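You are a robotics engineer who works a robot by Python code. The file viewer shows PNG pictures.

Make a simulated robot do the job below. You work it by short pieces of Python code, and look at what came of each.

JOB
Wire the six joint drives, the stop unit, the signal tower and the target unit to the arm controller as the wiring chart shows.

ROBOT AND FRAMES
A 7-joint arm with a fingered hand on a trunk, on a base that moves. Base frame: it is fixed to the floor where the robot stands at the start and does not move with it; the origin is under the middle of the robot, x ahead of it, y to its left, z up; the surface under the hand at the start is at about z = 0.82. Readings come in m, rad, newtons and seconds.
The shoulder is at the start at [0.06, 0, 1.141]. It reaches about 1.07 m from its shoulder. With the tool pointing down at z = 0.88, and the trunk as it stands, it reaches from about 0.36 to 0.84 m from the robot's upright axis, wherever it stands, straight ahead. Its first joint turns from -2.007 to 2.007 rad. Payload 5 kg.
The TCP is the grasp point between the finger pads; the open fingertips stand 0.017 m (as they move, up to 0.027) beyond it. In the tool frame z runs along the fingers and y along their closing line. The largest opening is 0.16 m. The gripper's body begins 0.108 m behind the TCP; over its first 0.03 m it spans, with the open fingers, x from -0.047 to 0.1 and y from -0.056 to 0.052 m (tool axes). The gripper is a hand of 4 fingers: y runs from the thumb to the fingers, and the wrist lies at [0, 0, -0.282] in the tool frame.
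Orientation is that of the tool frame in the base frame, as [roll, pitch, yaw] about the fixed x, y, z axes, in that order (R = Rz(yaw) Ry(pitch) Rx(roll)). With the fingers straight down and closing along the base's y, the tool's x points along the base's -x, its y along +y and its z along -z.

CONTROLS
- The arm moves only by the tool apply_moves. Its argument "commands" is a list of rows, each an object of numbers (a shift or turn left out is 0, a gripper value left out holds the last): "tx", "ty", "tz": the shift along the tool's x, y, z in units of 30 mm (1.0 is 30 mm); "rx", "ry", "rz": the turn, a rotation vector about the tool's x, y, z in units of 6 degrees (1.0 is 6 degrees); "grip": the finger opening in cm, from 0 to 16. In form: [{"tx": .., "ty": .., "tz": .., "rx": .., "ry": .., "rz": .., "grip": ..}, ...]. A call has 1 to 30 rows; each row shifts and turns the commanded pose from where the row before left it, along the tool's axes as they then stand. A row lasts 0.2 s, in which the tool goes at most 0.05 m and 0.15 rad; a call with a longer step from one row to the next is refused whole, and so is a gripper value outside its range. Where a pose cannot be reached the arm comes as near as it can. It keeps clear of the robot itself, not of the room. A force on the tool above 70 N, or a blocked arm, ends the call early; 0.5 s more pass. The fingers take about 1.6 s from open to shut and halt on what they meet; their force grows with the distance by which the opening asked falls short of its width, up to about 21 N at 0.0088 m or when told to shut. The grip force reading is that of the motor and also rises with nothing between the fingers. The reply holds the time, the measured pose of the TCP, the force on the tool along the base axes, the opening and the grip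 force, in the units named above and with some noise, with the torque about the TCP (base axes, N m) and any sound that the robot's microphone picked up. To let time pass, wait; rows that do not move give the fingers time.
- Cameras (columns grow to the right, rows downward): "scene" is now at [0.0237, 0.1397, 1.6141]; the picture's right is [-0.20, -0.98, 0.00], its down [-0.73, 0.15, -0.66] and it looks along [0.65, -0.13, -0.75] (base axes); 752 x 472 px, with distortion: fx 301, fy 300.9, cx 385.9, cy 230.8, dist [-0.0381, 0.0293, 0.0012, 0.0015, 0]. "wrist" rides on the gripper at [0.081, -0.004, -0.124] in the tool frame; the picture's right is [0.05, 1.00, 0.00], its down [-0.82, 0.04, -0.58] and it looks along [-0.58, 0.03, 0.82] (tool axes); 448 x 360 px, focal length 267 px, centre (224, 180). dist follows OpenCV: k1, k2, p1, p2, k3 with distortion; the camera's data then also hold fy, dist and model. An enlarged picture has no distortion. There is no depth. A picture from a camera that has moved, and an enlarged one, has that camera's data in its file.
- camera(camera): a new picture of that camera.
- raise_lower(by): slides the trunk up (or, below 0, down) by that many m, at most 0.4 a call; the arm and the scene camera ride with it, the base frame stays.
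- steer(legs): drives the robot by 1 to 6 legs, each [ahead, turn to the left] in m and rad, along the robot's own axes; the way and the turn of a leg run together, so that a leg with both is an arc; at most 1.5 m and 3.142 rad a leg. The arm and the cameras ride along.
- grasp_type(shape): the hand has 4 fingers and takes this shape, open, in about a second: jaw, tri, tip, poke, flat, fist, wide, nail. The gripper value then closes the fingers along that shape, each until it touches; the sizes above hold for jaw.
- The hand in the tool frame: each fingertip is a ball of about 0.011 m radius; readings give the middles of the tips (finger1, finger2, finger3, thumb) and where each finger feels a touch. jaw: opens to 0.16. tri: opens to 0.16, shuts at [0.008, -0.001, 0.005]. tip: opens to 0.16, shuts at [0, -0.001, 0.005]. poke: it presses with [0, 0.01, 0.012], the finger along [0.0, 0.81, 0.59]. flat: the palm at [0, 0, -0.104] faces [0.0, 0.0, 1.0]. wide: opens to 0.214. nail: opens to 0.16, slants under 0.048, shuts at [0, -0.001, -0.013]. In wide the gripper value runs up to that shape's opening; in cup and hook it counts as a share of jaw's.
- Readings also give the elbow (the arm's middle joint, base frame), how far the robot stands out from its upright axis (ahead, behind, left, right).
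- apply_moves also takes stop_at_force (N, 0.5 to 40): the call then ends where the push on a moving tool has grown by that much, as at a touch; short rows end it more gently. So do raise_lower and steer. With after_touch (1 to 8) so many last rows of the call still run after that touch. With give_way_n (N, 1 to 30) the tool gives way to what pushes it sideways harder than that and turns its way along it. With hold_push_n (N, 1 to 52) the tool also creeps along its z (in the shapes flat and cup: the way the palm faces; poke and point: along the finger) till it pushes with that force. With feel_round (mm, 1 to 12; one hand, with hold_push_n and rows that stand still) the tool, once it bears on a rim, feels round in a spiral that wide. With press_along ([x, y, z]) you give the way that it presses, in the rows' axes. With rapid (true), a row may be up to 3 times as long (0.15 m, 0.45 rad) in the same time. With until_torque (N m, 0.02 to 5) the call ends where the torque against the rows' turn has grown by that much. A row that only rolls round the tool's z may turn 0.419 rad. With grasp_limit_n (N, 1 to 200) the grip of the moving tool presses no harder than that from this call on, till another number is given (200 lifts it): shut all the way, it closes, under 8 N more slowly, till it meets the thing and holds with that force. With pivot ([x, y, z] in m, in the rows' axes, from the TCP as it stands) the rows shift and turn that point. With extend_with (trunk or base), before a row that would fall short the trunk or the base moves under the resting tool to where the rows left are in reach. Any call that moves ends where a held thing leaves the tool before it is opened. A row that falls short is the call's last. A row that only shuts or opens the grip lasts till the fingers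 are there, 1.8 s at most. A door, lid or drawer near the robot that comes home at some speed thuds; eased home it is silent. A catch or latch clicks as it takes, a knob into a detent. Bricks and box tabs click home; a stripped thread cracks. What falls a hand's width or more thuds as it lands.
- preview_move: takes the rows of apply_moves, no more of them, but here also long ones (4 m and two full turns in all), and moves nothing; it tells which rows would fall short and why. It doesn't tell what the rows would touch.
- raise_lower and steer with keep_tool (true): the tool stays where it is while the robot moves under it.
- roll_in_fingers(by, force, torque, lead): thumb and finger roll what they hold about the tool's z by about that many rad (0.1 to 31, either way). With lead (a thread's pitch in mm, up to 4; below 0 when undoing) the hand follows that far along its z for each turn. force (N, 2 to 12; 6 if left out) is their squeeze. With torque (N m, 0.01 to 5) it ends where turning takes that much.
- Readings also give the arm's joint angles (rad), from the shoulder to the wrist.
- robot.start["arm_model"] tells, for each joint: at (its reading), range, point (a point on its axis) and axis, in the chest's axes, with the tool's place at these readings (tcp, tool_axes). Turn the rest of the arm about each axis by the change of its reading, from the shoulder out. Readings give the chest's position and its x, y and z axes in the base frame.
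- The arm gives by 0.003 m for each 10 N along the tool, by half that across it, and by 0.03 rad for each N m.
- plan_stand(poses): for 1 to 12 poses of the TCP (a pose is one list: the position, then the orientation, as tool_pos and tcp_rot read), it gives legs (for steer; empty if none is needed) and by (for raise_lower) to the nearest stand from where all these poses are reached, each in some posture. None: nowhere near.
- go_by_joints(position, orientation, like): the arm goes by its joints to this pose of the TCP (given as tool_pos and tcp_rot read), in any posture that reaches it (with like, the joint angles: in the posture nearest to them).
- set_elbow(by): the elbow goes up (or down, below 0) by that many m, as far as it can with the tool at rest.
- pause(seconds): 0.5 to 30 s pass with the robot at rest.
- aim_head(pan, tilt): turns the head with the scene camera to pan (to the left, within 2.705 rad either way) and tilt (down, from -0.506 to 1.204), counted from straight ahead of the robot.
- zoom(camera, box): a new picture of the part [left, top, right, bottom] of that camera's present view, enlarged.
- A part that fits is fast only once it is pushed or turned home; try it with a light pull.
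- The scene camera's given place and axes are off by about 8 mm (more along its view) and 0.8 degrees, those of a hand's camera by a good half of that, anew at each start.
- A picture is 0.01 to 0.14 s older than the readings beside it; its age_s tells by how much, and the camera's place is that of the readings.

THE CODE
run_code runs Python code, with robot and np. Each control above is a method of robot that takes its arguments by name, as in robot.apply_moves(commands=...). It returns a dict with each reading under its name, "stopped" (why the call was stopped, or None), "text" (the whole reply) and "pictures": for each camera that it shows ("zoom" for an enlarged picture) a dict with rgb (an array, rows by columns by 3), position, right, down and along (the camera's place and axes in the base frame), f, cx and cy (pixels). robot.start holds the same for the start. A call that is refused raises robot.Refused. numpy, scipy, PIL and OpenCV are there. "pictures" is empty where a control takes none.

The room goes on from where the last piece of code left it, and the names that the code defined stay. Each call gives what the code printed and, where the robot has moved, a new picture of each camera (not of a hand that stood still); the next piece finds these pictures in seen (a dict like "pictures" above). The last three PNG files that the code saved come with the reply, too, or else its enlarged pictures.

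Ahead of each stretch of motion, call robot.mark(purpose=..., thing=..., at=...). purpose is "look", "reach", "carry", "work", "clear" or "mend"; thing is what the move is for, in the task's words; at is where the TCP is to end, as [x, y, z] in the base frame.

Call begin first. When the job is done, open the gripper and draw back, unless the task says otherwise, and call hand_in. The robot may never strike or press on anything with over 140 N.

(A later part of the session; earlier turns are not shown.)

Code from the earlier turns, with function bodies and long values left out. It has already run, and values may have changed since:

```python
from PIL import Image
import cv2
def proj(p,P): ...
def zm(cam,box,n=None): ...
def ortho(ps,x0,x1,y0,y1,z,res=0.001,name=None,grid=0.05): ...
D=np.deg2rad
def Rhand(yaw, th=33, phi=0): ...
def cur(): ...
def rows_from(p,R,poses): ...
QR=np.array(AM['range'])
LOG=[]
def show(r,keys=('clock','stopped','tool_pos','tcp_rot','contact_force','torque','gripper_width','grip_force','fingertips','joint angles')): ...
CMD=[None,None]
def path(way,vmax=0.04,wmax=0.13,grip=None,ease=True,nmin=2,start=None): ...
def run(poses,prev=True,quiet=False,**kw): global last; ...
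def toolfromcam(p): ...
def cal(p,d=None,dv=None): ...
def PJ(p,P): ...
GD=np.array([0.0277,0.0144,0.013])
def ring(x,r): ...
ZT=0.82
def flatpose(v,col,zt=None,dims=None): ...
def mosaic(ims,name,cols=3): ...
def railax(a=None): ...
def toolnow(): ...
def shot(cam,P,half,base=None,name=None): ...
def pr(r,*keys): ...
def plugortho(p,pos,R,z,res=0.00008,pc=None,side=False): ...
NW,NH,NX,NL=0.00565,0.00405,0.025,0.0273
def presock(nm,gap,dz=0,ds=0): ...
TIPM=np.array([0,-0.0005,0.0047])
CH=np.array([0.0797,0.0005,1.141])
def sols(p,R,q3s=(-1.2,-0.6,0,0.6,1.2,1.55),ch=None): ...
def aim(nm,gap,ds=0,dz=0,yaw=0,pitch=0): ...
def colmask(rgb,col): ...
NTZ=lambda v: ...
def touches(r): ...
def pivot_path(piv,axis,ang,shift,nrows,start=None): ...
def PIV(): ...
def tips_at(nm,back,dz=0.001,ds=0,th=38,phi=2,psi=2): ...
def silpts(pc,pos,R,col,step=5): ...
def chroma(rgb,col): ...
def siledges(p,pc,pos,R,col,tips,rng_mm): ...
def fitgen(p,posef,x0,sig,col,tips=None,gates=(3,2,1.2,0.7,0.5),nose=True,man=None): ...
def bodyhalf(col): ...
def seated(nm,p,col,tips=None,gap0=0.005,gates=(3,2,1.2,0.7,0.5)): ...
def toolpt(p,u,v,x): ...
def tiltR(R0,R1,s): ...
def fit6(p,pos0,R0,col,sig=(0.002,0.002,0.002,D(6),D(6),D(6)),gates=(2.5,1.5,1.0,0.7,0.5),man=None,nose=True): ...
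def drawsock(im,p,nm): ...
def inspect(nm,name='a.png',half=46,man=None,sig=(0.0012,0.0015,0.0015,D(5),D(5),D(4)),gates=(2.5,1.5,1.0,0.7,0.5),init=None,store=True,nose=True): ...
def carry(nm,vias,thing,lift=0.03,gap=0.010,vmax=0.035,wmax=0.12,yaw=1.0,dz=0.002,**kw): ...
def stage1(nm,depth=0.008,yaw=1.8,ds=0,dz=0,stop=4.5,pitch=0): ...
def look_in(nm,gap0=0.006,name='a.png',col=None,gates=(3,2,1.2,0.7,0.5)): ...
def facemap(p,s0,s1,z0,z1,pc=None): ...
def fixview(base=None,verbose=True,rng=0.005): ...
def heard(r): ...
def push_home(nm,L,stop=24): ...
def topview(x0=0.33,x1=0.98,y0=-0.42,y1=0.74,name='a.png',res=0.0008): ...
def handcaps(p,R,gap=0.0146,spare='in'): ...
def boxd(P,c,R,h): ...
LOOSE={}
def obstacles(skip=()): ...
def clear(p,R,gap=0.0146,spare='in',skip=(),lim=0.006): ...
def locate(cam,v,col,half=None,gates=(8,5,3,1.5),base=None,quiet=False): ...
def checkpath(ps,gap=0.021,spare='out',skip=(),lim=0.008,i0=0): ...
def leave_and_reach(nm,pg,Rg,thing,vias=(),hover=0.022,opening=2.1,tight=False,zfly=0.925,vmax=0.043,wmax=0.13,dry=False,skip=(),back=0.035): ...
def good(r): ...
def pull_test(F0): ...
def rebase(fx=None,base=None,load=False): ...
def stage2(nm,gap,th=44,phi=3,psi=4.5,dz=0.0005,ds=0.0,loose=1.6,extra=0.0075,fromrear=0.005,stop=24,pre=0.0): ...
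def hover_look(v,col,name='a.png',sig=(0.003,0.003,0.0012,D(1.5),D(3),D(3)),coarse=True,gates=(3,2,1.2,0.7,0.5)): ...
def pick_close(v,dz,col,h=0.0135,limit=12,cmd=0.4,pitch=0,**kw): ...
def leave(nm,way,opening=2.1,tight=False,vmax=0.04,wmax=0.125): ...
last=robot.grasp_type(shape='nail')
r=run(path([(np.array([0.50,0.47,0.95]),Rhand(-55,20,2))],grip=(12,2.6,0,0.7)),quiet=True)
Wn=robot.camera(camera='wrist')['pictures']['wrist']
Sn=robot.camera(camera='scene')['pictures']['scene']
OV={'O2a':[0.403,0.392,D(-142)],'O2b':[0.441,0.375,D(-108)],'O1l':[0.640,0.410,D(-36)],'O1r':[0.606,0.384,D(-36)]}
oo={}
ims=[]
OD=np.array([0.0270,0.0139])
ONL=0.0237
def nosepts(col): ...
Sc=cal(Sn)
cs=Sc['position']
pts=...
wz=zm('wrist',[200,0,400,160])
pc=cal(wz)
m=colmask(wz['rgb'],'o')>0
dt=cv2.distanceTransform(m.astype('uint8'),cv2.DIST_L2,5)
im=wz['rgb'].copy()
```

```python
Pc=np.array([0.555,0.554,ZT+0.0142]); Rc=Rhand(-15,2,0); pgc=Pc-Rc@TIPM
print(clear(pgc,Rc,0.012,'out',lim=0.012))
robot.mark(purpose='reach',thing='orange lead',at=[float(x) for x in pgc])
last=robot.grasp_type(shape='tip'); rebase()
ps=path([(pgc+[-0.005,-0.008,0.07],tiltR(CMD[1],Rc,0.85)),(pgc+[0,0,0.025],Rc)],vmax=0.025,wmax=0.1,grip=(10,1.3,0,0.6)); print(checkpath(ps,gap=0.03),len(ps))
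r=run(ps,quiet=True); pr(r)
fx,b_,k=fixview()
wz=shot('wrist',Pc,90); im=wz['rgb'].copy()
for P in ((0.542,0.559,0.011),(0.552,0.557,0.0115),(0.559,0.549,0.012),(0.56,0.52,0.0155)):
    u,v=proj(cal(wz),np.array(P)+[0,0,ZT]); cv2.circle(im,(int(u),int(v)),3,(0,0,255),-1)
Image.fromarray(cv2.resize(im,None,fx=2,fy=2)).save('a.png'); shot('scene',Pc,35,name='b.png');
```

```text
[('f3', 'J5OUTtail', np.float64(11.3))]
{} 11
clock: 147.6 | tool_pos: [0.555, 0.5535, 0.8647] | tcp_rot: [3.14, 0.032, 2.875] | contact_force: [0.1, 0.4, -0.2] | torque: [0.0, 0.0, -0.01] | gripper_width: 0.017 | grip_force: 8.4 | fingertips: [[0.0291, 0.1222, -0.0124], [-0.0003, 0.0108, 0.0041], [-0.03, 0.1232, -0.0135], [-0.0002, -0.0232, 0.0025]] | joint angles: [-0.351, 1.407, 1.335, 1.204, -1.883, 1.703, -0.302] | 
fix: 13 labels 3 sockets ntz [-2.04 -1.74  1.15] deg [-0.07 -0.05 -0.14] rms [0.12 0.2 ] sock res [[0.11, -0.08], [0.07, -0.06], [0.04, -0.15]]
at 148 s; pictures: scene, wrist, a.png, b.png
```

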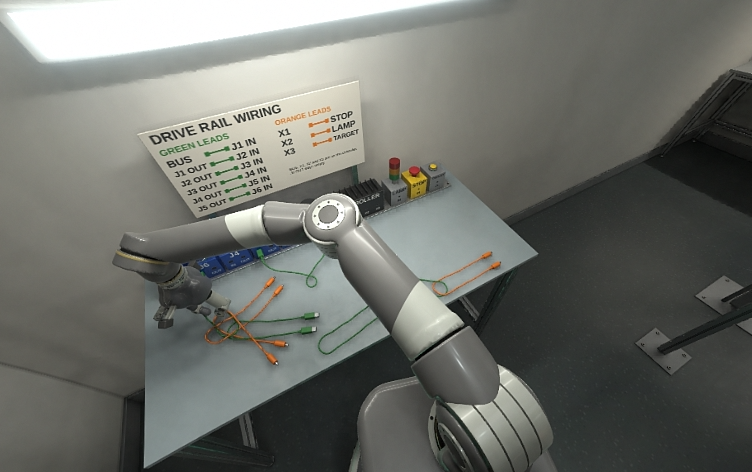

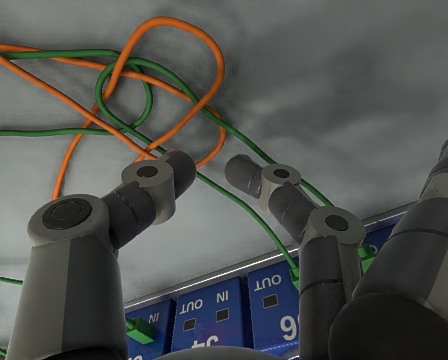

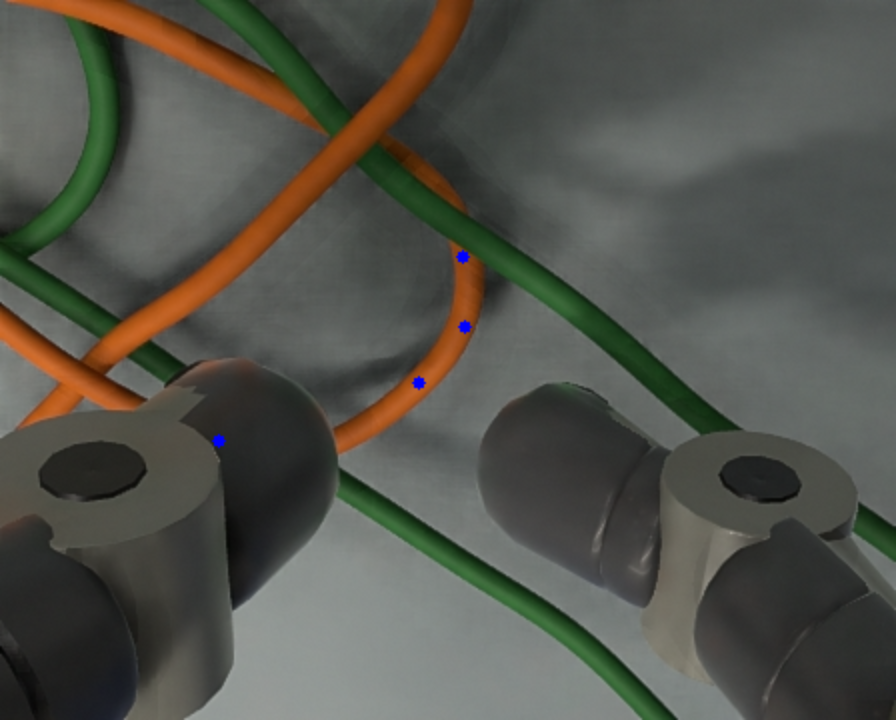

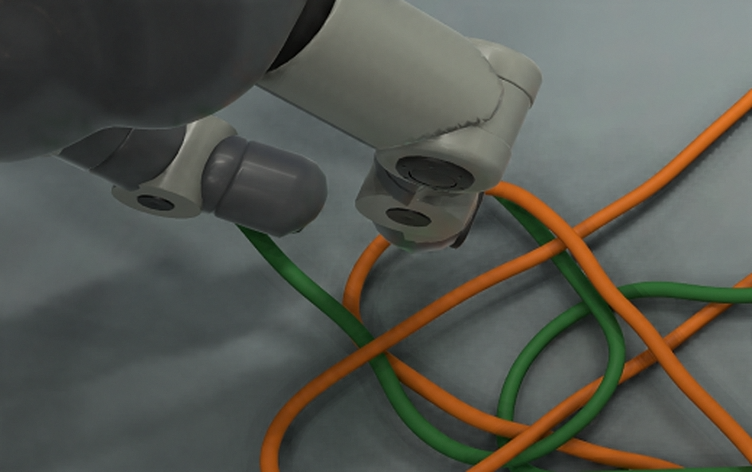

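```python
rebase(fx,b_); Pc=np.array([0.557,0.552,ZT+0.0145]); pgc=Pc-Rc@np.array([0,-0.003,0.004]); up=np.array([0,0,1.]); H=CMD[0][2]-pgc[2]
ps=[(pgc+up*H*0.8,Rc),(pgc+up*H*0.45,Rc),(pgc+up*H*0.15,Rc),(pgc,Rc),(pgc,Rc),(pgc,Rc,0.0)]
r=run(ps,grasp_limit_n=15,quiet=True); pr(r)
shot('wrist',Pc,70,name='a.png')
robot.mark(purpose='work',thing='orange lead, out of the pile',at=[0.53,0.62,1.15])
r=run(path([(pgc+[0.004,0.015,0.04],Rc)],vmax=0.015),quiet=True); pr(r)
shot('scene',Pc+[0,0,0.02],50,name='b.png');
```

```text
clock: 150.0 | tool_pos: [0.5595, 0.5547, 0.8408] | tcp_rot: [3.139, 0.034, 2.883] | contact_force: [0.2, -0.8, 3.1] | mean force: [-0.08, -0.39, 1.05] | torque: [-0.02, 0.03, 0.0] | gripper_width: 0.0002 | grip_force: 4.9 | fingertips: [[0.0298, 0.1252, -0.015], [0.0001, 0.0076, 0.0078], [-0.0297, 0.125, -0.0151], [0.0, -0.0115, 0.0048]] | joint angles: [-0.363, 1.438, 1.312, 1.176, -1.881, 1.665, -0.307] | 
clock: 151.5 | tool_pos: [0.5639, 0.5692, 0.8789] | tcp_rot: [3.139, 0.034, 2.883] | contact_force: [0.2, -0.7, 0.7] | torque: [-0.01, -0.01, 0.0] | gripper_width: 0.0002 | grip_force: 15.1 | fingertips: [[0.0301, 0.117, -0.008], [0.0001, 0.0088, 0.0066], [-0.03, 0.1172, -0.0079], [0.0001, -0.0105, 0.0059]] | joint angles: [-0.407, 1.389, 1.321, 1.1, -1.859, 1.731, -0.374] |
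at 152 s; pictures: scene, wrist, a.png, b.png
```

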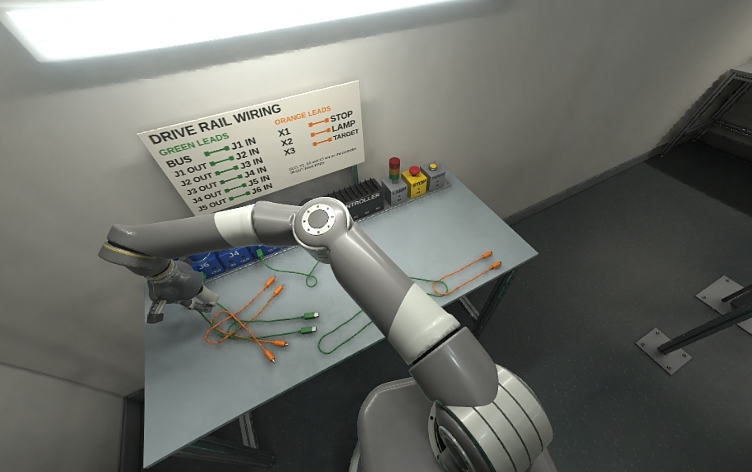

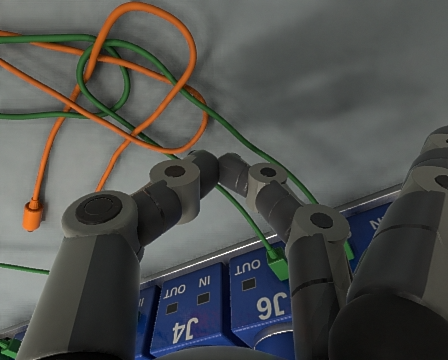

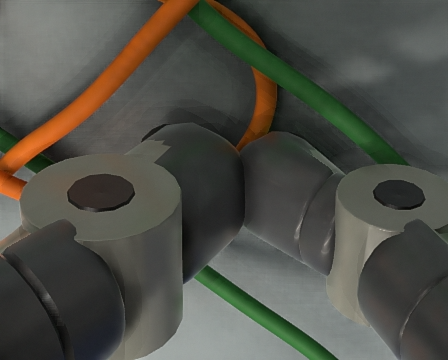

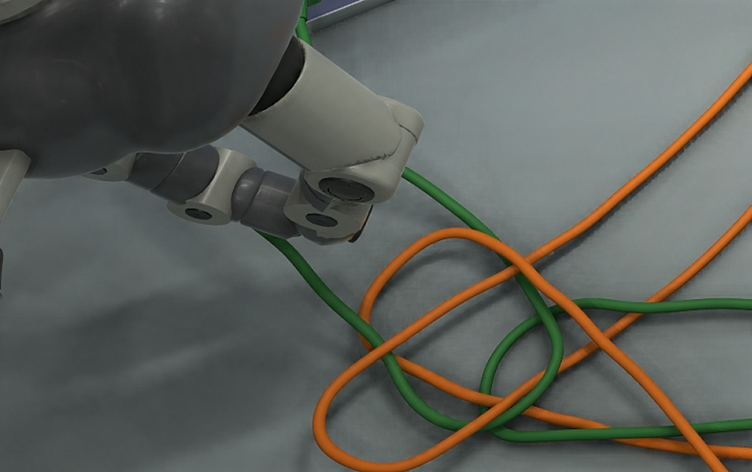

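```python
Sn=robot.camera(camera='scene')['pictures']['scene']
ims=[]
for k in ('O2a','O2b'):
    OV[k],im,p=locate('scene',OV[k],'o',base=Sn); ims.append(im)
mosaic(ims,'b.png')
LOOSE.update(O2b=OV['O2b'],O1l=OV['O1l'],O1r=OV['O1r'])
v=OV['O2a']; d=np.array([np.cos(v[2]),np.sin(v[2]),0]); l=np.array([-d[1],d[0],0]); c0=np.array([v[0],v[1],ZT])
print('neighbour fwd,left',(np.r_[OV['O2b'][:2],ZT]-c0)@d,(np.r_[OV['O2b'][:2],ZT]-c0)@l)
Rs=Rhand(np.degrees(v[2]),3,0); FT=np.array([0,0.036,0.007])
ps0=c0+d*0.003+l*0.0195+[0,0,0.0145]-Rs@FT
robot.mark(purpose='mend',thing='orange lead plug',at=[float(x) for x in ps0])
rebase(); R0=CMD[1].copy()
r=run(path([(np.array([0.50,0.50,0.95]),tiltR(R0,Rs,0.45))],grip=(3,16,0.1,0.9)),quiet=True)
last=robot.grasp_type(shape='nail'); rebase()
r=run(path([(ps0+[0.01,0.01,0.06],tiltR(CMD[1],Rs,0.9)),(ps0+[0,0,0.025],Rs)],grip=(12,5.2,0,0.5)),quiet=True); pr(r)
vH,dzH=hover_look(v,'o')
```

```text
scene at [0.4146 0.399 ] yaw -142.9 rms 0.14
scene at [0.4428 0.3731] yaw -109.6 rms 0.1
neighbour fwd,left -0.006824035422730394 0.03768324399895578
clock: 160.5 | tool_pos: [0.4023, 0.4122, 0.8678] | tcp_rot: [3.141, 0.05, 0.64] | contact_force: [-0.5, 0.1, -0.1] | torque: [0.0, 0.02, 0.01] | gripper_width: 0.0521 | grip_force: 0.1 | fingertips: [[0.0306, 0.1216, -0.0125], [-0.0001, 0.0349, -0.0088], [-0.0298, 0.1244, -0.015], [-0.0005, -0.0392, -0.01]] | joint angles: [-0.003, 1.534, 1.571, 1.957, -2.105, 1.911, 2.276] | 
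plug [0.4129 0.4006] shift mm [-1.7  1.6] dz mm 0.0 roll,pitch [-0.  3.] yaw -143.2 (was -142.9) rms 0.08 sd [0.3 0.3 0.6]
at 160 s; pictures: scene, wrist, b.png, a.png
```

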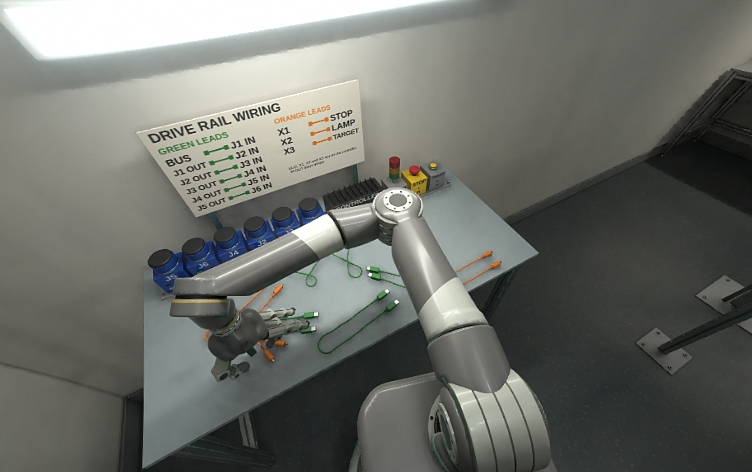

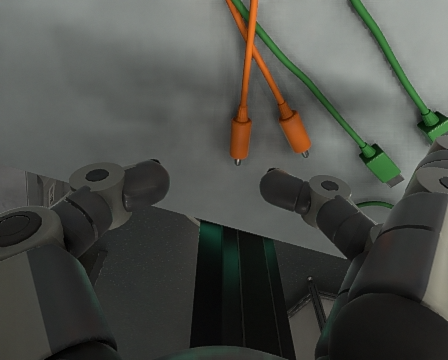

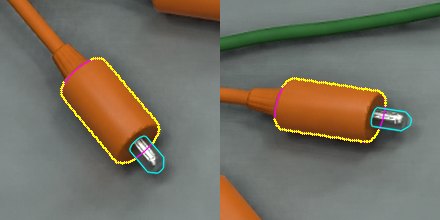

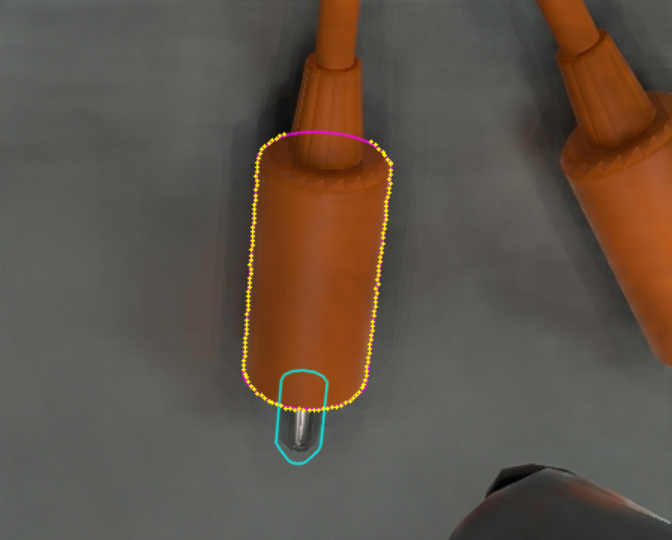

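```python
import inspect as _ins
a=robot.camera(camera='scene'); b=robot.camera(camera='wrist')
from PIL import Image
Image.fromarray(a['pictures']['scene']['rgb']).resize((1504,944)).save('s.png')
Image.fromarray(b['pictures']['wrist']['rgb']).resize((1344,1080)).save('w.png')
print(b['text'])
```

```text
sv (p, n)
ray (p, u, v)
onz (p, u, v, z)
onx (p, u, v, x)
proj (p, P)
tri (obs)
zm (cam, box, n=None)
projN (p, P)
ortho (ps, x0, x1, y0, y1, z, res=0.001, name=None, grid=0.05)
zat (cam, P, half, name=None, base=None)
Rm (rpy)
rpy (R)
Rz (a)
Rx (a)
Ry (a)
Rhand (yaw, th=33, phi=0)
cur ()
rows_from (p, R, poses)
fk (q, chest=array([0.   , 0.   , 1.142]), head=0.0, full=False)
lin (p0, R0, p1, R1, n)
big (p, box, s=3, name=None)
least_squares (fun, x0, jac='2-point', bounds=(-inf, inf), method='trf', ftol=1e-08, xtol=1e-08, gtol=1e-08, x_scale=None, loss='linear', f_scale=1.0, diff_step=None, tr_solver=None, tr_options=None, jac_sparsity=None, max_nfev=None, verbose=0, args=(), kwargs=None, callback=None, workers=None)
fitbox (p, pts)
onpl (p, u, v, P0, n)
show (r, keys=('clock', 'stopped', 'tool_pos', 'tcp_rot', 'contact_force', 'torque', 'gripper_width', 'grip_force', 'fingertips', 'joint angles'))
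path (way, vmax=0.04, wmax=0.13, grip=None, ease=True, nmin=2, start=None)
run (poses, prev=True, quiet=False, **kw)
camR (p)
toolfromcam (p)
kind (p)
cal (p, d=None, dv=None)
PJ (p, P)
colmask (rgb, col)
contour (p, col)
bodypts (col, dims=None)
ring (x, r)
nosepts (col)
tailpts (col)
sdist (uv, c)
pick (pc, c, pos, R, col, gate, extra=None)
flatpose (v, col, zt=None, dims=None)
fitflat (p, v, col, gates=(8, 5, 3, 1.5, 0.8), c=None, pc=None)
overlay (p, items, pc=None, pts=None)
best (ps, P)
mosaic (ims, name, cols=3)
crop (im, uv, s=70)
railax (a=None)
face (p, C, w, h, res, pc=None, a=None)
facemos (ps, s0, s1, res=0.0004, h=0.12)
sock (nm)
isround (nm)
findsock (p, nm, off=(0, 0), rng=0.004, pc=None, scales=(1.0,))
diag (c)
BA (verbose=True, sig_pose=(0.0002, 0.0005))
toolnow ()
balls (p, tips, pc=None, im=None)
grasp_pose (v, back=0.0082, h=0.0125, th=None, phi=None, psi=None)
ik (p, R, q, fix=None, chest=array([0.   , 0.   , 1.142]), head=0.0)
shot (cam, P, half, base=None, name=None)
inview (base, P, m=12)
addview (cam, plugs=(), socks=(), add=True, rng=0.004)
pr (r, *keys)
plugortho (p, pos, R, z, res=8e-05, pc=None, side=False)
tipmask (pc, p, tips, c, grow=0.0)
edgesearch (p, uv, nrm, rng)
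noseedges (pc, p, pos, R, tips, rng_mm)
fithand (p, pos, R, col, tips, gates=(3, 2, 1.2, 0.7, 0.5), others=(), pri=(0.003, np.float64(0.13962634015954636)), man=None)
ypr (R)
sethold (p, pos, R, col)
plugnow (p)
toolfor (pos, R)
noselen ()
presock (nm, gap, dz=0, ds=0)
locate (cam, v, col, half=None, gates=(8, 5, 3, 1.5), base=None, quiet=False)
sols (p, R, q3s=(-1.2, -0.6, 0, 0.6, 1.2, 1.55), ch=None)
aim (nm, gap, ds=0, dz=0, yaw=0, pitch=0)
NTZ (v)
touches (r)
pivot_path (piv, axis, ang, shift, nrows, start=None)
fixview (base=None, verbose=True, rng=0.005)
PIV ()
fx (p)
rebase (fx=None, base=None, load=False)
tips_at (nm, back, dz=0.001, ds=0, th=38, phi=2, psi=2)
silpts (pc, pos, R, col, step=5)
chroma (rgb, col)
siledges (p, pc, pos, R, col, tips, rng_mm)
fitgen (p, posef, x0, sig, col, tips=None, gates=(3, 2, 1.2, 0.7, 0.5), nose=True, man=None)
bodyhalf (col)
seated (nm, p, col, tips=None, gap0=0.005, gates=(3, 2, 1.2, 0.7, 0.5))
toolpt (p, u, v, x)
tiltR (R0, R1, s)
leave_and_reach (nm, pg, Rg, thing, vias=(), hover=0.022, opening=2.1, tight=False, zfly=0.925, vmax=0.043, wmax=0.13, dry=False, skip=(), back=0.035)
hover_look (v, col, name='a.png', sig=(0.003, 0.003, 0.0012, np.float64(0.026179938779914945), np.float64(0.05235987755982989), np.float64(0.05235987755982989)), coarse=True, gates=(3, 2, 1.2, 0.7, 0.5))
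fit6 (p, pos0, R0, col, sig=(0.002, 0.002, 0.002, np.float64(0.10471975511965978), np.float64(0.10471975511965978), np.float64(0.10471975511965978)), gates=(2.5, 1.5, 1.0, 0.7, 0.5), man=None, nose=True)
drawsock (im, p, nm)
carry (nm, vias, thing, lift=0.03, gap=0.01, vmax=0.035, wmax=0.12, yaw=1.0, dz=0.002, **kw)
stage1 (nm, depth=0.008, yaw=1.8, ds=0, dz=0, stop=4.5, pitch=0)
look_in (nm, gap0=0.006, name='a.png', col=None, gates=(3, 2, 1.2, 0.7, 0.5))
facemap (p, s0, s1, z0, z1, pc=None)
heard (r)
stage2 (nm, gap, th=44, phi=3, psi=4.5, dz=0.0005, ds=0.0, loose=1.6, extra=0.0075, fromrear=0.005, stop=24, pre=0.0)
push_home (nm, L, stop=24)
pull_test (F0)
topview (x0=0.33, x1=0.98, y0=-0.42, y1=0.74, name='a.png', res=0.0008)
handcaps (p, R, gap=0.0146, spare='in')
boxd (P, c, R, h)
obstacles (skip=())
clear (p, R, gap=0.0146, spare='in', skip=(), lim=0.006)
checkpath (ps, gap=0.021, spare='out', skip=(), lim=0.008, i0=0)
good (r)
leave (nm, way, opening=2.1, tight=False, vmax=0.04, wmax=0.125)
taken
at 160 s; pictures: s.png, w.png
```

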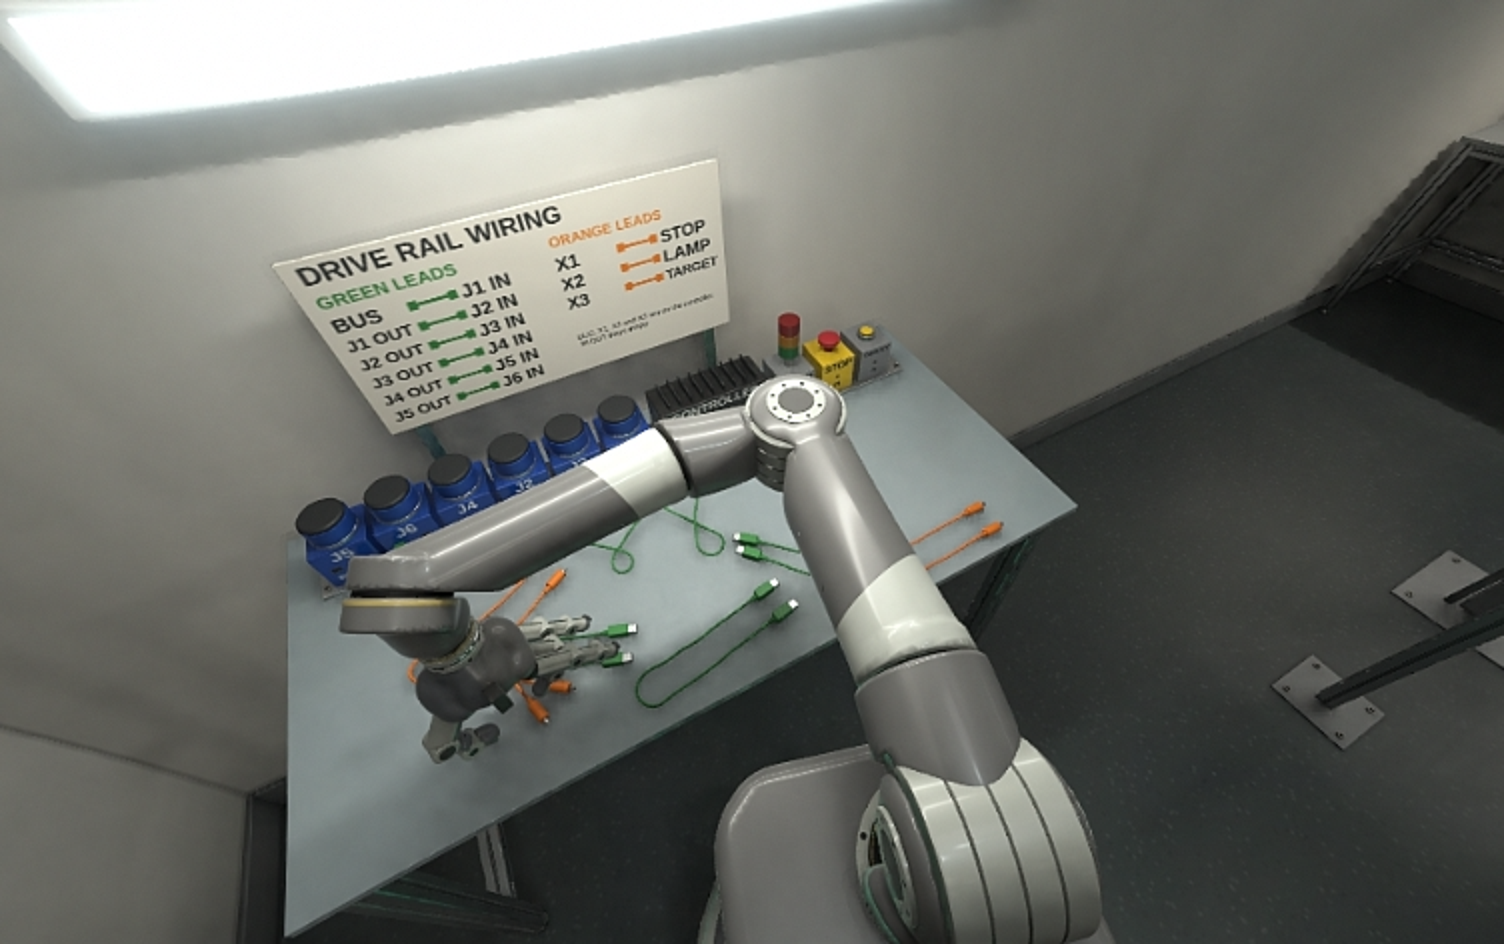

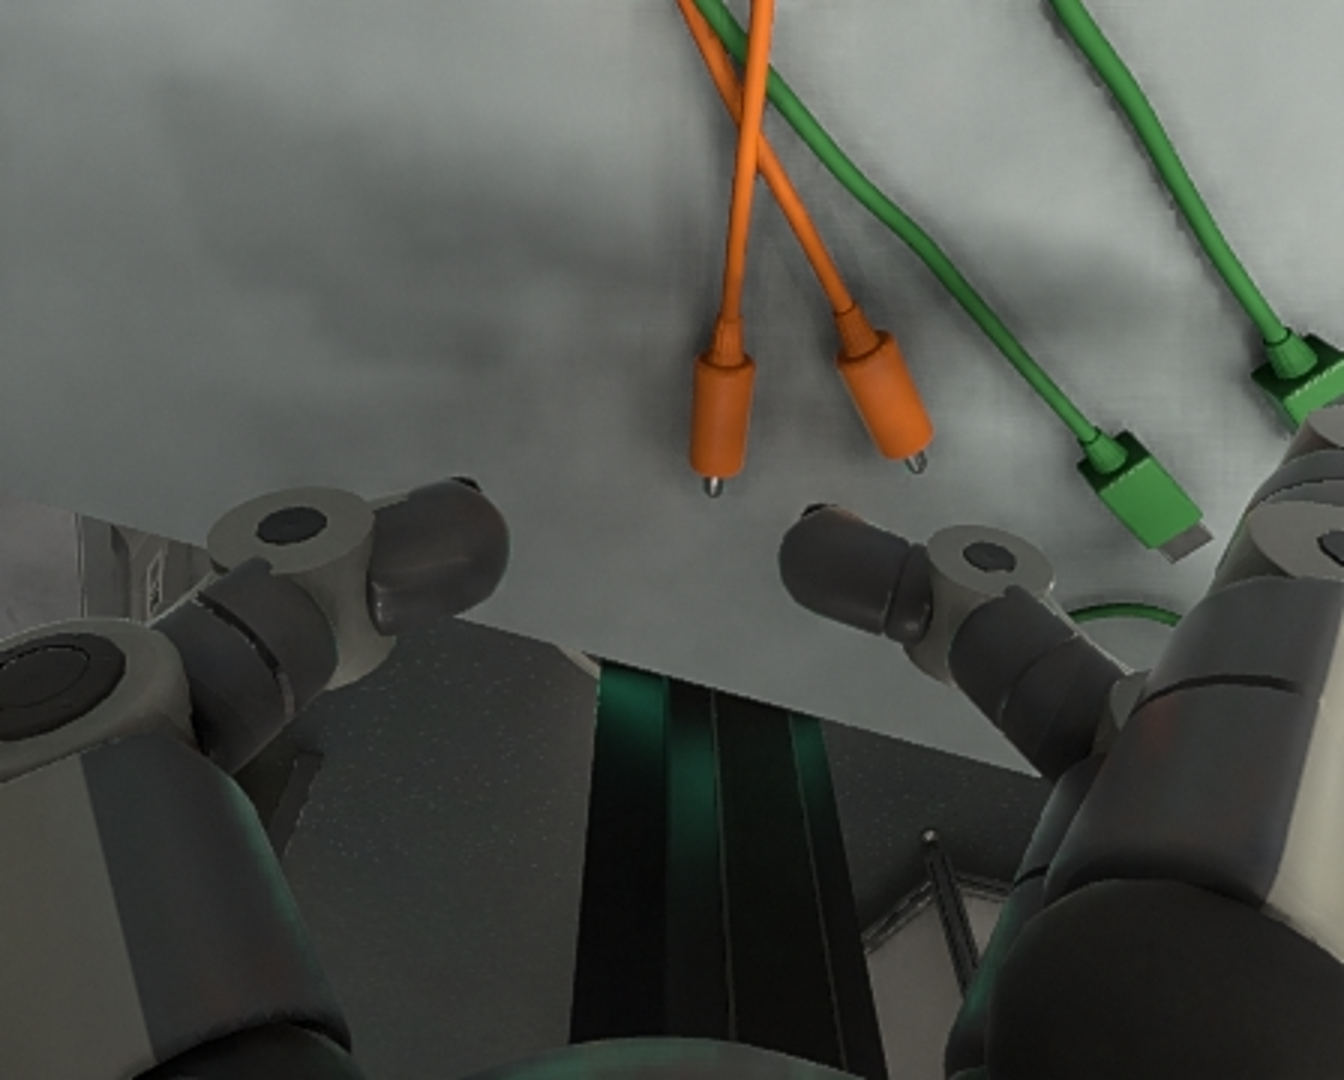

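```python
print(last['text'])
print(QR, CH, OD, ONL, GD)
base=topview(0.30,0.98,-0.42,0.78)
```

```text
clock: 160.5
tool_pos: [0.4023, 0.4122, 0.8678]
tcp_rot: [3.141, 0.05, 0.64]
contact_force: [-0.5, 0.1, -0.1]
torque: [0.0, 0.02, 0.01]
gripper_width: 0.0521
grip_force: 0.1
shape: nail
fingertips: [[0.0306, 0.1216, -0.0125], [-0.0001, 0.0349, -0.0088], [-0.0298, 0.1244, -0.015], [-0.0005, -0.0392, -0.01]]
joint angles: [-0.003, 1.534, 1.571, 1.957, -2.105, 1.911, 2.276]
elbow: [0.5239, 0.0425, 1.1549]
joints allow a turn about the tool's z of: [1.222, -5.411]
trunk travel left (down, up): [-0.752, 0.238]
robot x, y, heading: [0.0777, -0.0023, -0.001]
stands out: [0.517, 0.302, 0.5, 0.345]
chest position: [0.0803, 0.002, 1.1403]
chest axes: [[1.0, 0.0, 0.0], [0.0, 1.0, -0.0003], [0.0, 0.0003, 1.0]]
head pan, tilt: [-0.201, 0.846]
[[-1.9548  1.9548]
 [-0.3142  2.7053]
 [-2.5656  2.5656]
 [ 0.0349  2.5656]
 [-2.8623  2.8623]
 [-2.8623  2.8623]
 [-3.002   3.002 ]] [0.0797 0.0005 1.141 ] [0.027  0.0139] 0.0237 [0.0274 0.0146 0.0137]
at 160 s; pictures: a.png
```

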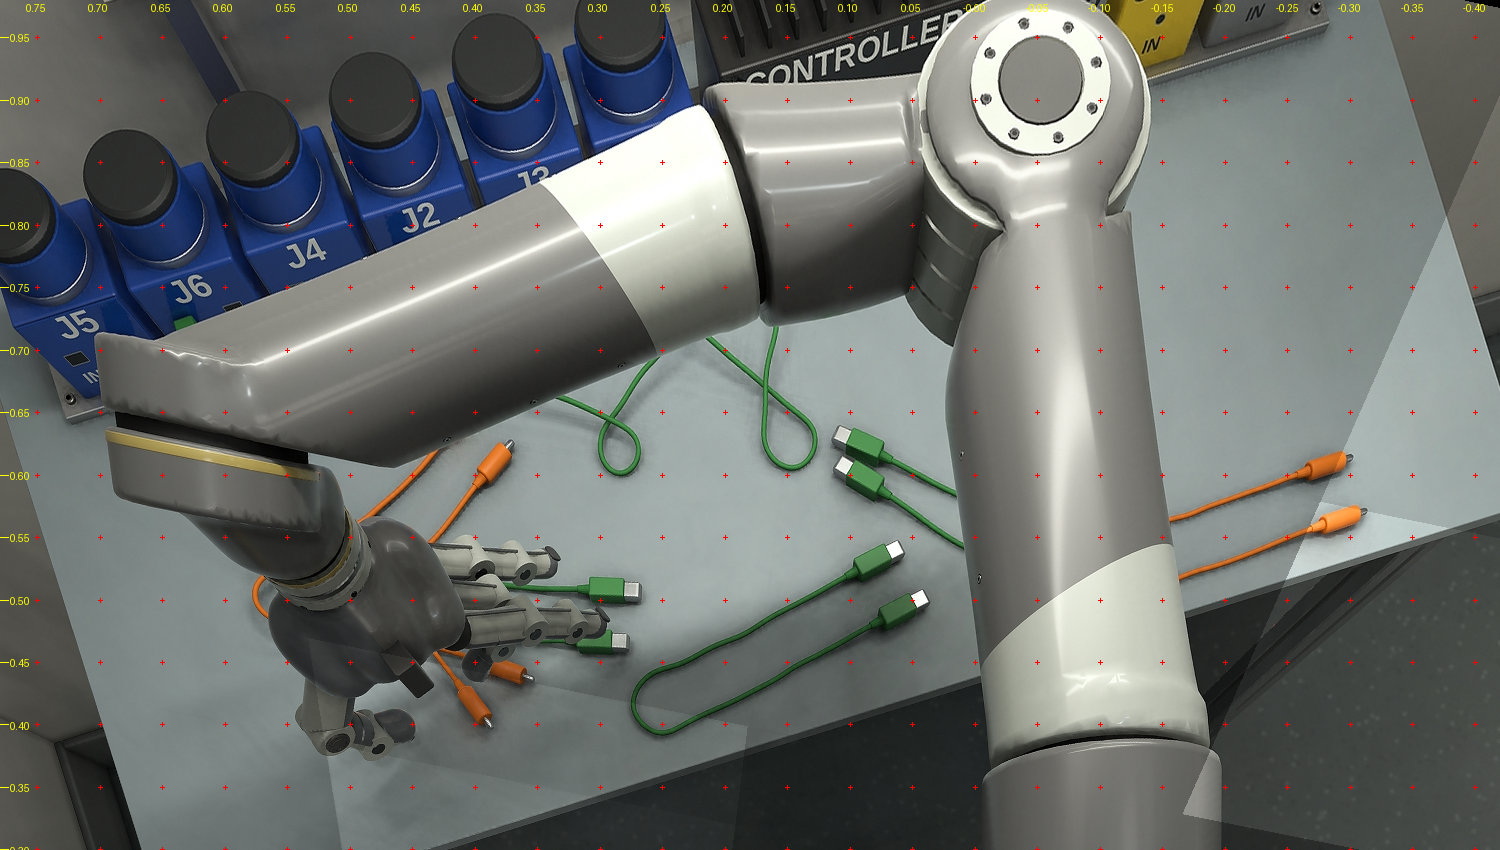

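```python
p=zm('scene',[200,310,325,388]); Image.fromarray(p['rgb']).resize((1504,944),Image.LANCZOS).save('a.png')
p1=zm('wrist',[50,140,200,260]); p2=zm('wrist',[240,140,390,260])
mosaic([cv2.resize(p1['rgb'],None,fx=1.6,fy=1.6),cv2.resize(p2['rgb'],None,fx=1.6,fy=1.6)],'b.png',2)
for r in LOG[-14:]:
    print(r['clock'],r.get('shape'),r['gripper_width'],r['fingertips'][1],r['fingertips'][3])
```

```text
126.0 tip 0.0198 [-0.0001, 0.0213, 0.0059] [-0.0006, -0.023, 0.0039]
128.3 tip 0.0113 [0.0, 0.0131, 0.0062] [0.0, -0.0188, 0.0039]
130.2 tip 0.0105 [-0.0002, 0.0137, 0.0058] [0.0, -0.0188, 0.0039]
132.1 tip 0.0113 [-0.0002, 0.0137, 0.0058] [0.0, -0.0188, 0.0039]
135.3 tip 0.0126 [-0.0005, 0.0154, 0.0063] [0.0008, -0.0179, 0.004]
136.7 tip 0.0123 [0.0003, 0.0136, 0.0046] [0.0005, -0.0174, 0.0029]
137.6 tip 0.0121 [0.0003, 0.0136, 0.0046] [0.0005, -0.0174, 0.0029]
140.5 tip 0.0221 [-0.0005, 0.0215, 0.0058] [0.0001, -0.0235, 0.0041]
143.6 nail 0.041 [0.0, 0.0234, -0.0109] [-0.0003, -0.0352, -0.0132]
147.6 tip 0.017 [-0.0003, 0.0108, 0.0041] [-0.0002, -0.0232, 0.0025]
150.0 tip 0.0002 [0.0001, 0.0076, 0.0078] [0.0, -0.0115, 0.0048]
151.5 tip 0.0002 [0.0001, 0.0088, 0.0066] [0.0001, -0.0105, 0.0059]
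156.7 tip 0.1274 [0.0003, 0.0789, 0.0067] [-0.0001, -0.0806, 0.0045]
160.5 nail 0.0521 [-0.0001, 0.0349, -0.0088] [-0.0005, -0.0392, -0.01]
at 160 s; pictures: a.png, b.png
```

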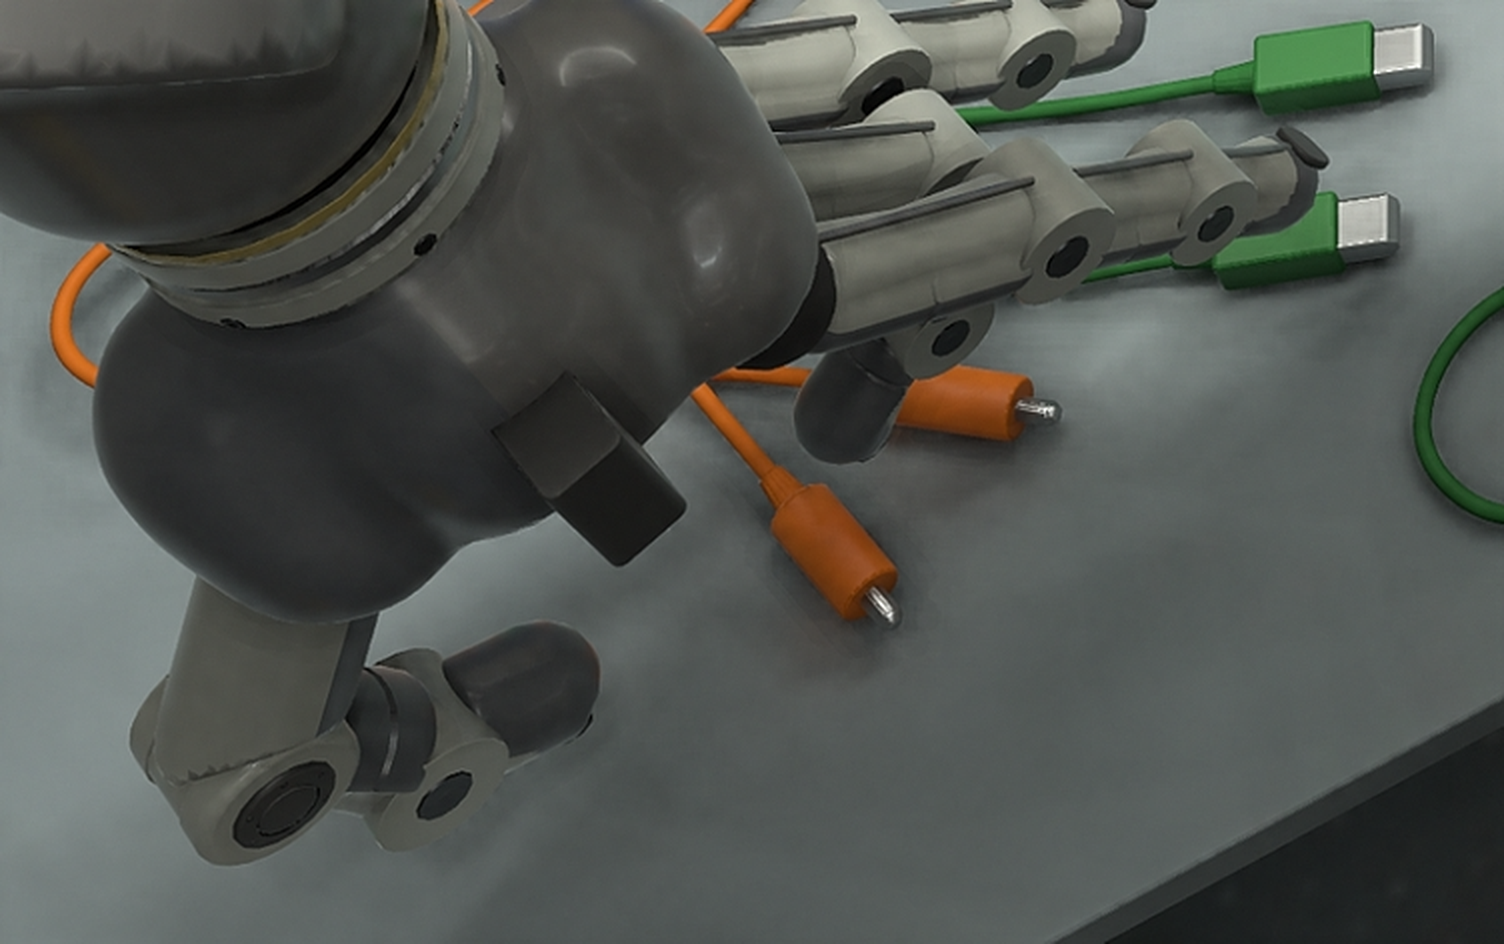

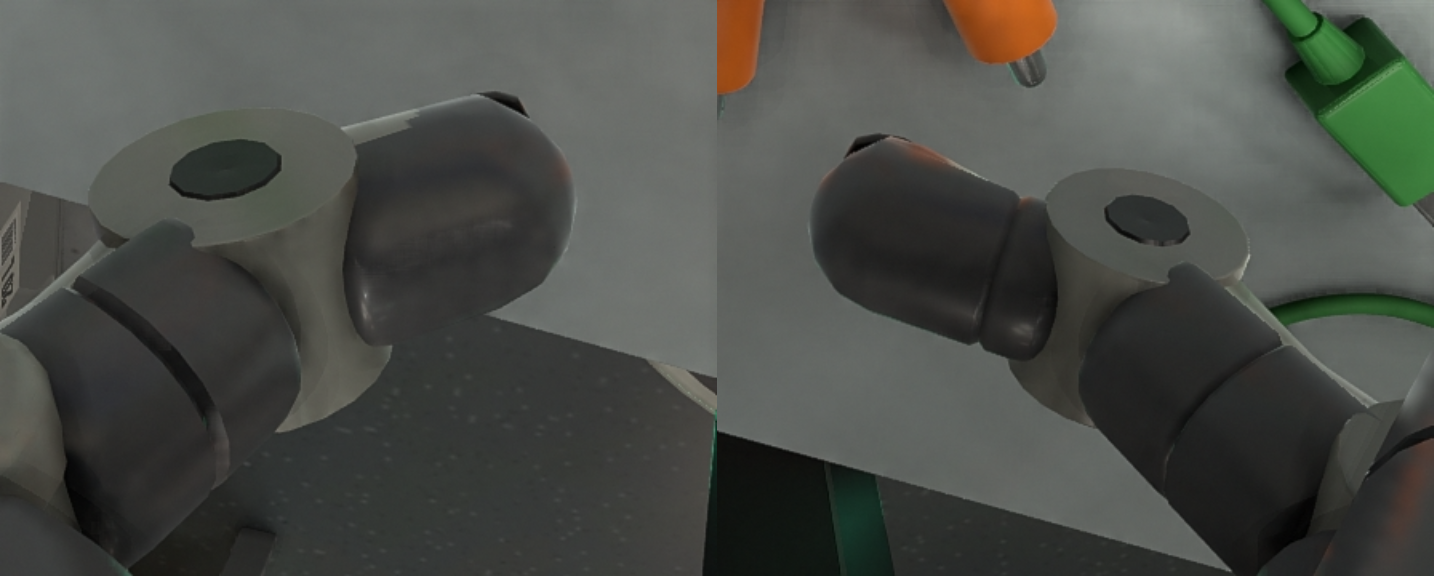

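```python
b=robot.camera(camera='wrist')['pictures']['wrist']
for nm,u,v,x in (('thumb DIP',292,524,0.013),('finger DIP',988,556,0.0105),('thumb PIP',50,672,0.015),('thumb nail',470,482,0.0),('finger nail',815,508,0.0)):
    print(nm,toolpt(b,u/3,v/3,x))
p1=zm('wrist',[50,140,200,260]); 
def dist(P,ps): return np.linalg.norm(P-ps,axis=-1)
# a closer look at the cords behind O2a with the wrist camera
ims=[]
Zs=[cal(zm('wrist',[u,v,u+150,v+120])) for u in (100,230,298) for v in (0,100)]
ortho(Zs,0.36,0.56,0.26,0.52,ZT+0.005,0.00025,'a.png',0.02)
vO2b,im,p=locate('wrist',OV['O2b'],'o',base=b); print(vO2b)
vG,im,p=locate('wrist',LOOSE['G2lo'],'g',base=b); print(vG)
print(vH)
```

```text
thumb DIP [ 13.    -57.647 -22.307]
finger DIP [ 10.5     57.4068 -20.5182]
thumb PIP [ 15.     -72.6764 -58.5405]
thumb nail [  0.     -37.5136  14.0819]
finger nail [ 0.     34.1175  9.2072]
wrist at [0.4403 0.3742] yaw -110.2 rms 0.17
[ 0.4403  0.3742 -1.9235]
wrist at [0.4634 0.305 ] yaw -92.4 rms 0.09
[ 0.4634  0.305  -1.6125]
[ 0.4129  0.4006 -2.4995]
at 160 s; pictures: a.png
```

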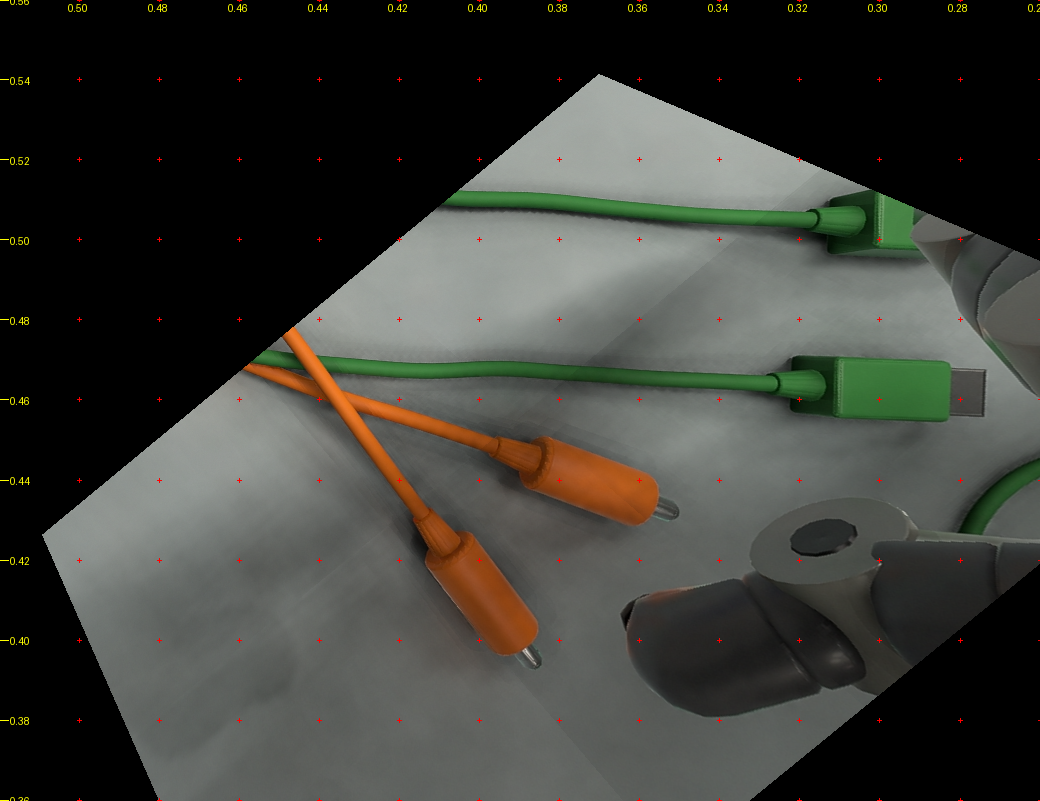

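```python
rebase(); p0,R0=CMD[0].copy(),CMD[1].copy()
FT=np.array([0,0.0349,-0.0088])
Rsw=Rhand(-180,-3,-1.0); Ren=Rhand(-176,0,-0.8)
def atF(xy,h,R): return np.array([xy[0],xy[1],ZT+h])-R@FT
S=np.array([0.4143,0.3754]); E=np.array([0.4045,0.435])
way=[(atF(S+[-0.002,-0.003],0.036,Rsw),Rsw),(atF(S,0.020,Rsw),Rsw)]
ps=path(way,vmax=0.018,wmax=0.13)
ps2=[(atF(S,0.0155,Rsw),Rsw),(atF(S+(E-S)*0.04,0.0138,Rsw),Rsw)]
ps2+=[(atF(S+(E-S)*s,0.0136,tiltR(Rsw,Ren,s)),tiltR(Rsw,Ren,s)) for s in (0.13,0.25,0.4,0.55,0.7,0.84,0.94,1.0)]
print(len(ps),len(ps2),robot.preview_move(commands=rows_from(p0,R0,ps+ps2))['text'])
for q in (ps[-3],ps[-1],ps2[1],ps2[4],ps2[-1]): print([(q[0]+q[1]@np.array(t)-[0,0,ZT]).round(4) for t in last['fingertips']])
robot.mark(purpose='reach',thing='orange lead for X1 and STOP (its plug lies against its twin)',at=[float(x) for x in ps2[1][0]])
r=run(ps,quiet=True); 
# check the pose by the wrist picture on the way in
pT,RT=toolnow(); print('cam-based err',(pT-CMD[0])*1000, r['joint angles'],r['contact_force'])
v2,dz2=hover_look(vH,'o')
print([(pT+RT@np.array(t)-[0,0,ZT]).round(4) for t in last['fingertips']])
```

```text
8 10 every row is in reach
fingertips at the last pose, as now bent (base frame): [[0.442, 0.349, 0.837], [0.406, 0.434, 0.835], [0.383, 0.343, 0.84], [0.4, 0.508, 0.837]]
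[array([0.4446, 0.2862, 0.0408]), array([0.4125, 0.3724, 0.037 ]), array([0.3842, 0.2823, 0.0403]), array([0.4107, 0.4465, 0.0394])]
[array([0.4447, 0.2886, 0.0238]), array([0.4142, 0.3754, 0.02  ]), array([0.3843, 0.2858, 0.0231]), array([0.4137, 0.4495, 0.0225])]
[array([0.4444, 0.291 , 0.0176]), array([0.4138, 0.3778, 0.0138]), array([0.3839, 0.2882, 0.0169]), array([0.4133, 0.4519, 0.0163])]
[array([0.4433, 0.3134, 0.0169]), array([0.4103, 0.3992, 0.0136]), array([0.383 , 0.3089, 0.0175]), array([0.4077, 0.4733, 0.0159])]
[array([0.4411, 0.3506, 0.0161]), array([0.4044, 0.435 , 0.0136]), array([0.381 , 0.3436, 0.0185]), array([0.3988, 0.5089, 0.0158])]
cam-based err [ 1.5187 -0.8534 -0.8298] [0.03, 1.653, 1.55, 2.018, -2.335, 1.937, 2.923] [0.0, 0.5, 0.2]
plug [0.4145 0.4009] shift mm [1.6 0.3] dz mm -1.3 roll,pitch [0.2 2.5] yaw -142.1 (was -143.2) rms 0.09 sd [0.4 0.1 0.6]
[array([0.4469, 0.2879, 0.0227]), array([0.4156, 0.3725, 0.0197]), array([0.3865, 0.2848, 0.0221]), array([0.4158, 0.4487, 0.0221])]
at 163 s; pictures: scene, wrist, a.png
```

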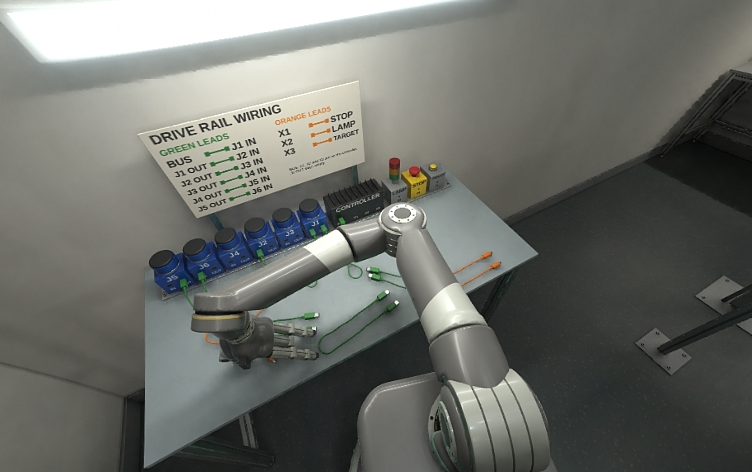

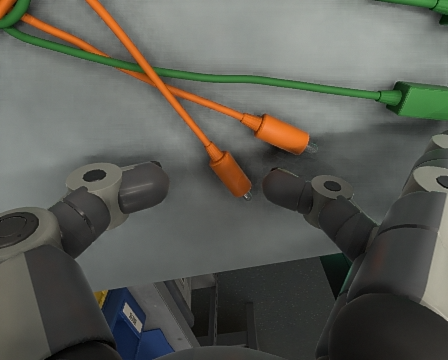

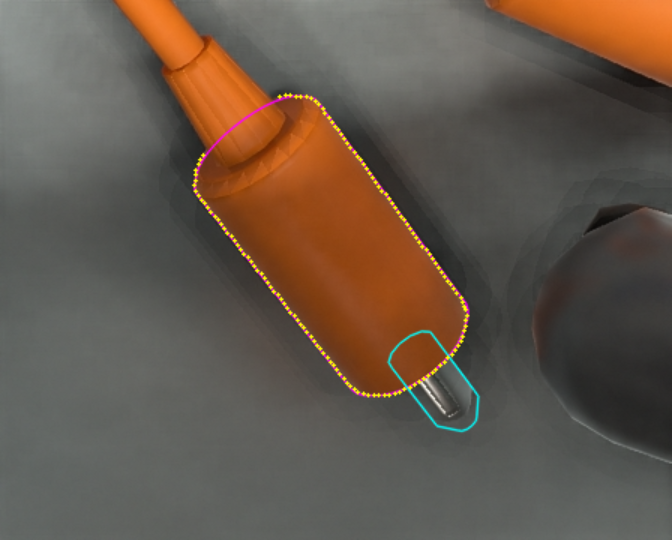

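```python
off=np.array([0.0015,0.001,0.0])
ps3=[(q[0]+off*min(1,(i+1)/2),q[1]) for i,q in enumerate(ps2)]
robot.mark(purpose='work',thing='slide the orange plug clear of its twin',at=[float(x) for x in ps3[-1][0]])
r=run(ps3,quiet=True); pr(r)
b=robot.camera(camera='wrist')['pictures']['wrist']
Zs=[cal(zm('wrist',[u,v,u+150,v+120])) for u in (0,100,200,298) for v in (0,100,200)]
ortho(Zs,0.34,0.56,0.30,0.56,ZT+0.006,0.00025,'a.png',0.02)
pT,RT=toolfromcam(b); print([(pT+RT@np.array(t)-[0,0,ZT]).round(4) for t in last['fingertips']])
```

```text
clock: 165.0 | tool_pos: [0.4052, 0.4709, 0.8258] | tcp_rot: [-3.134, 0.001, 0.076] | contact_force: [0.7, -0.2, 0.0] | torque: [0.01, 0.0, 0.01] | gripper_width: 0.0517 | grip_force: 0.0 | fingertips: [[0.0306, 0.1216, -0.0125], [-0.0004, 0.0369, -0.0094], [-0.0298, 0.1244, -0.015], [0.0003, -0.0393, -0.0104]] | joint angles: [-0.129, 1.662, 1.559, 1.829, -2.283, 1.915, 2.836] | 
[array([0.4434, 0.3511, 0.0159]), array([0.4062, 0.4333, 0.0136]), array([0.3834, 0.3438, 0.0184]), array([0.4012, 0.5093, 0.0153])]
at 165 s; pictures: scene, wrist, a.png
```

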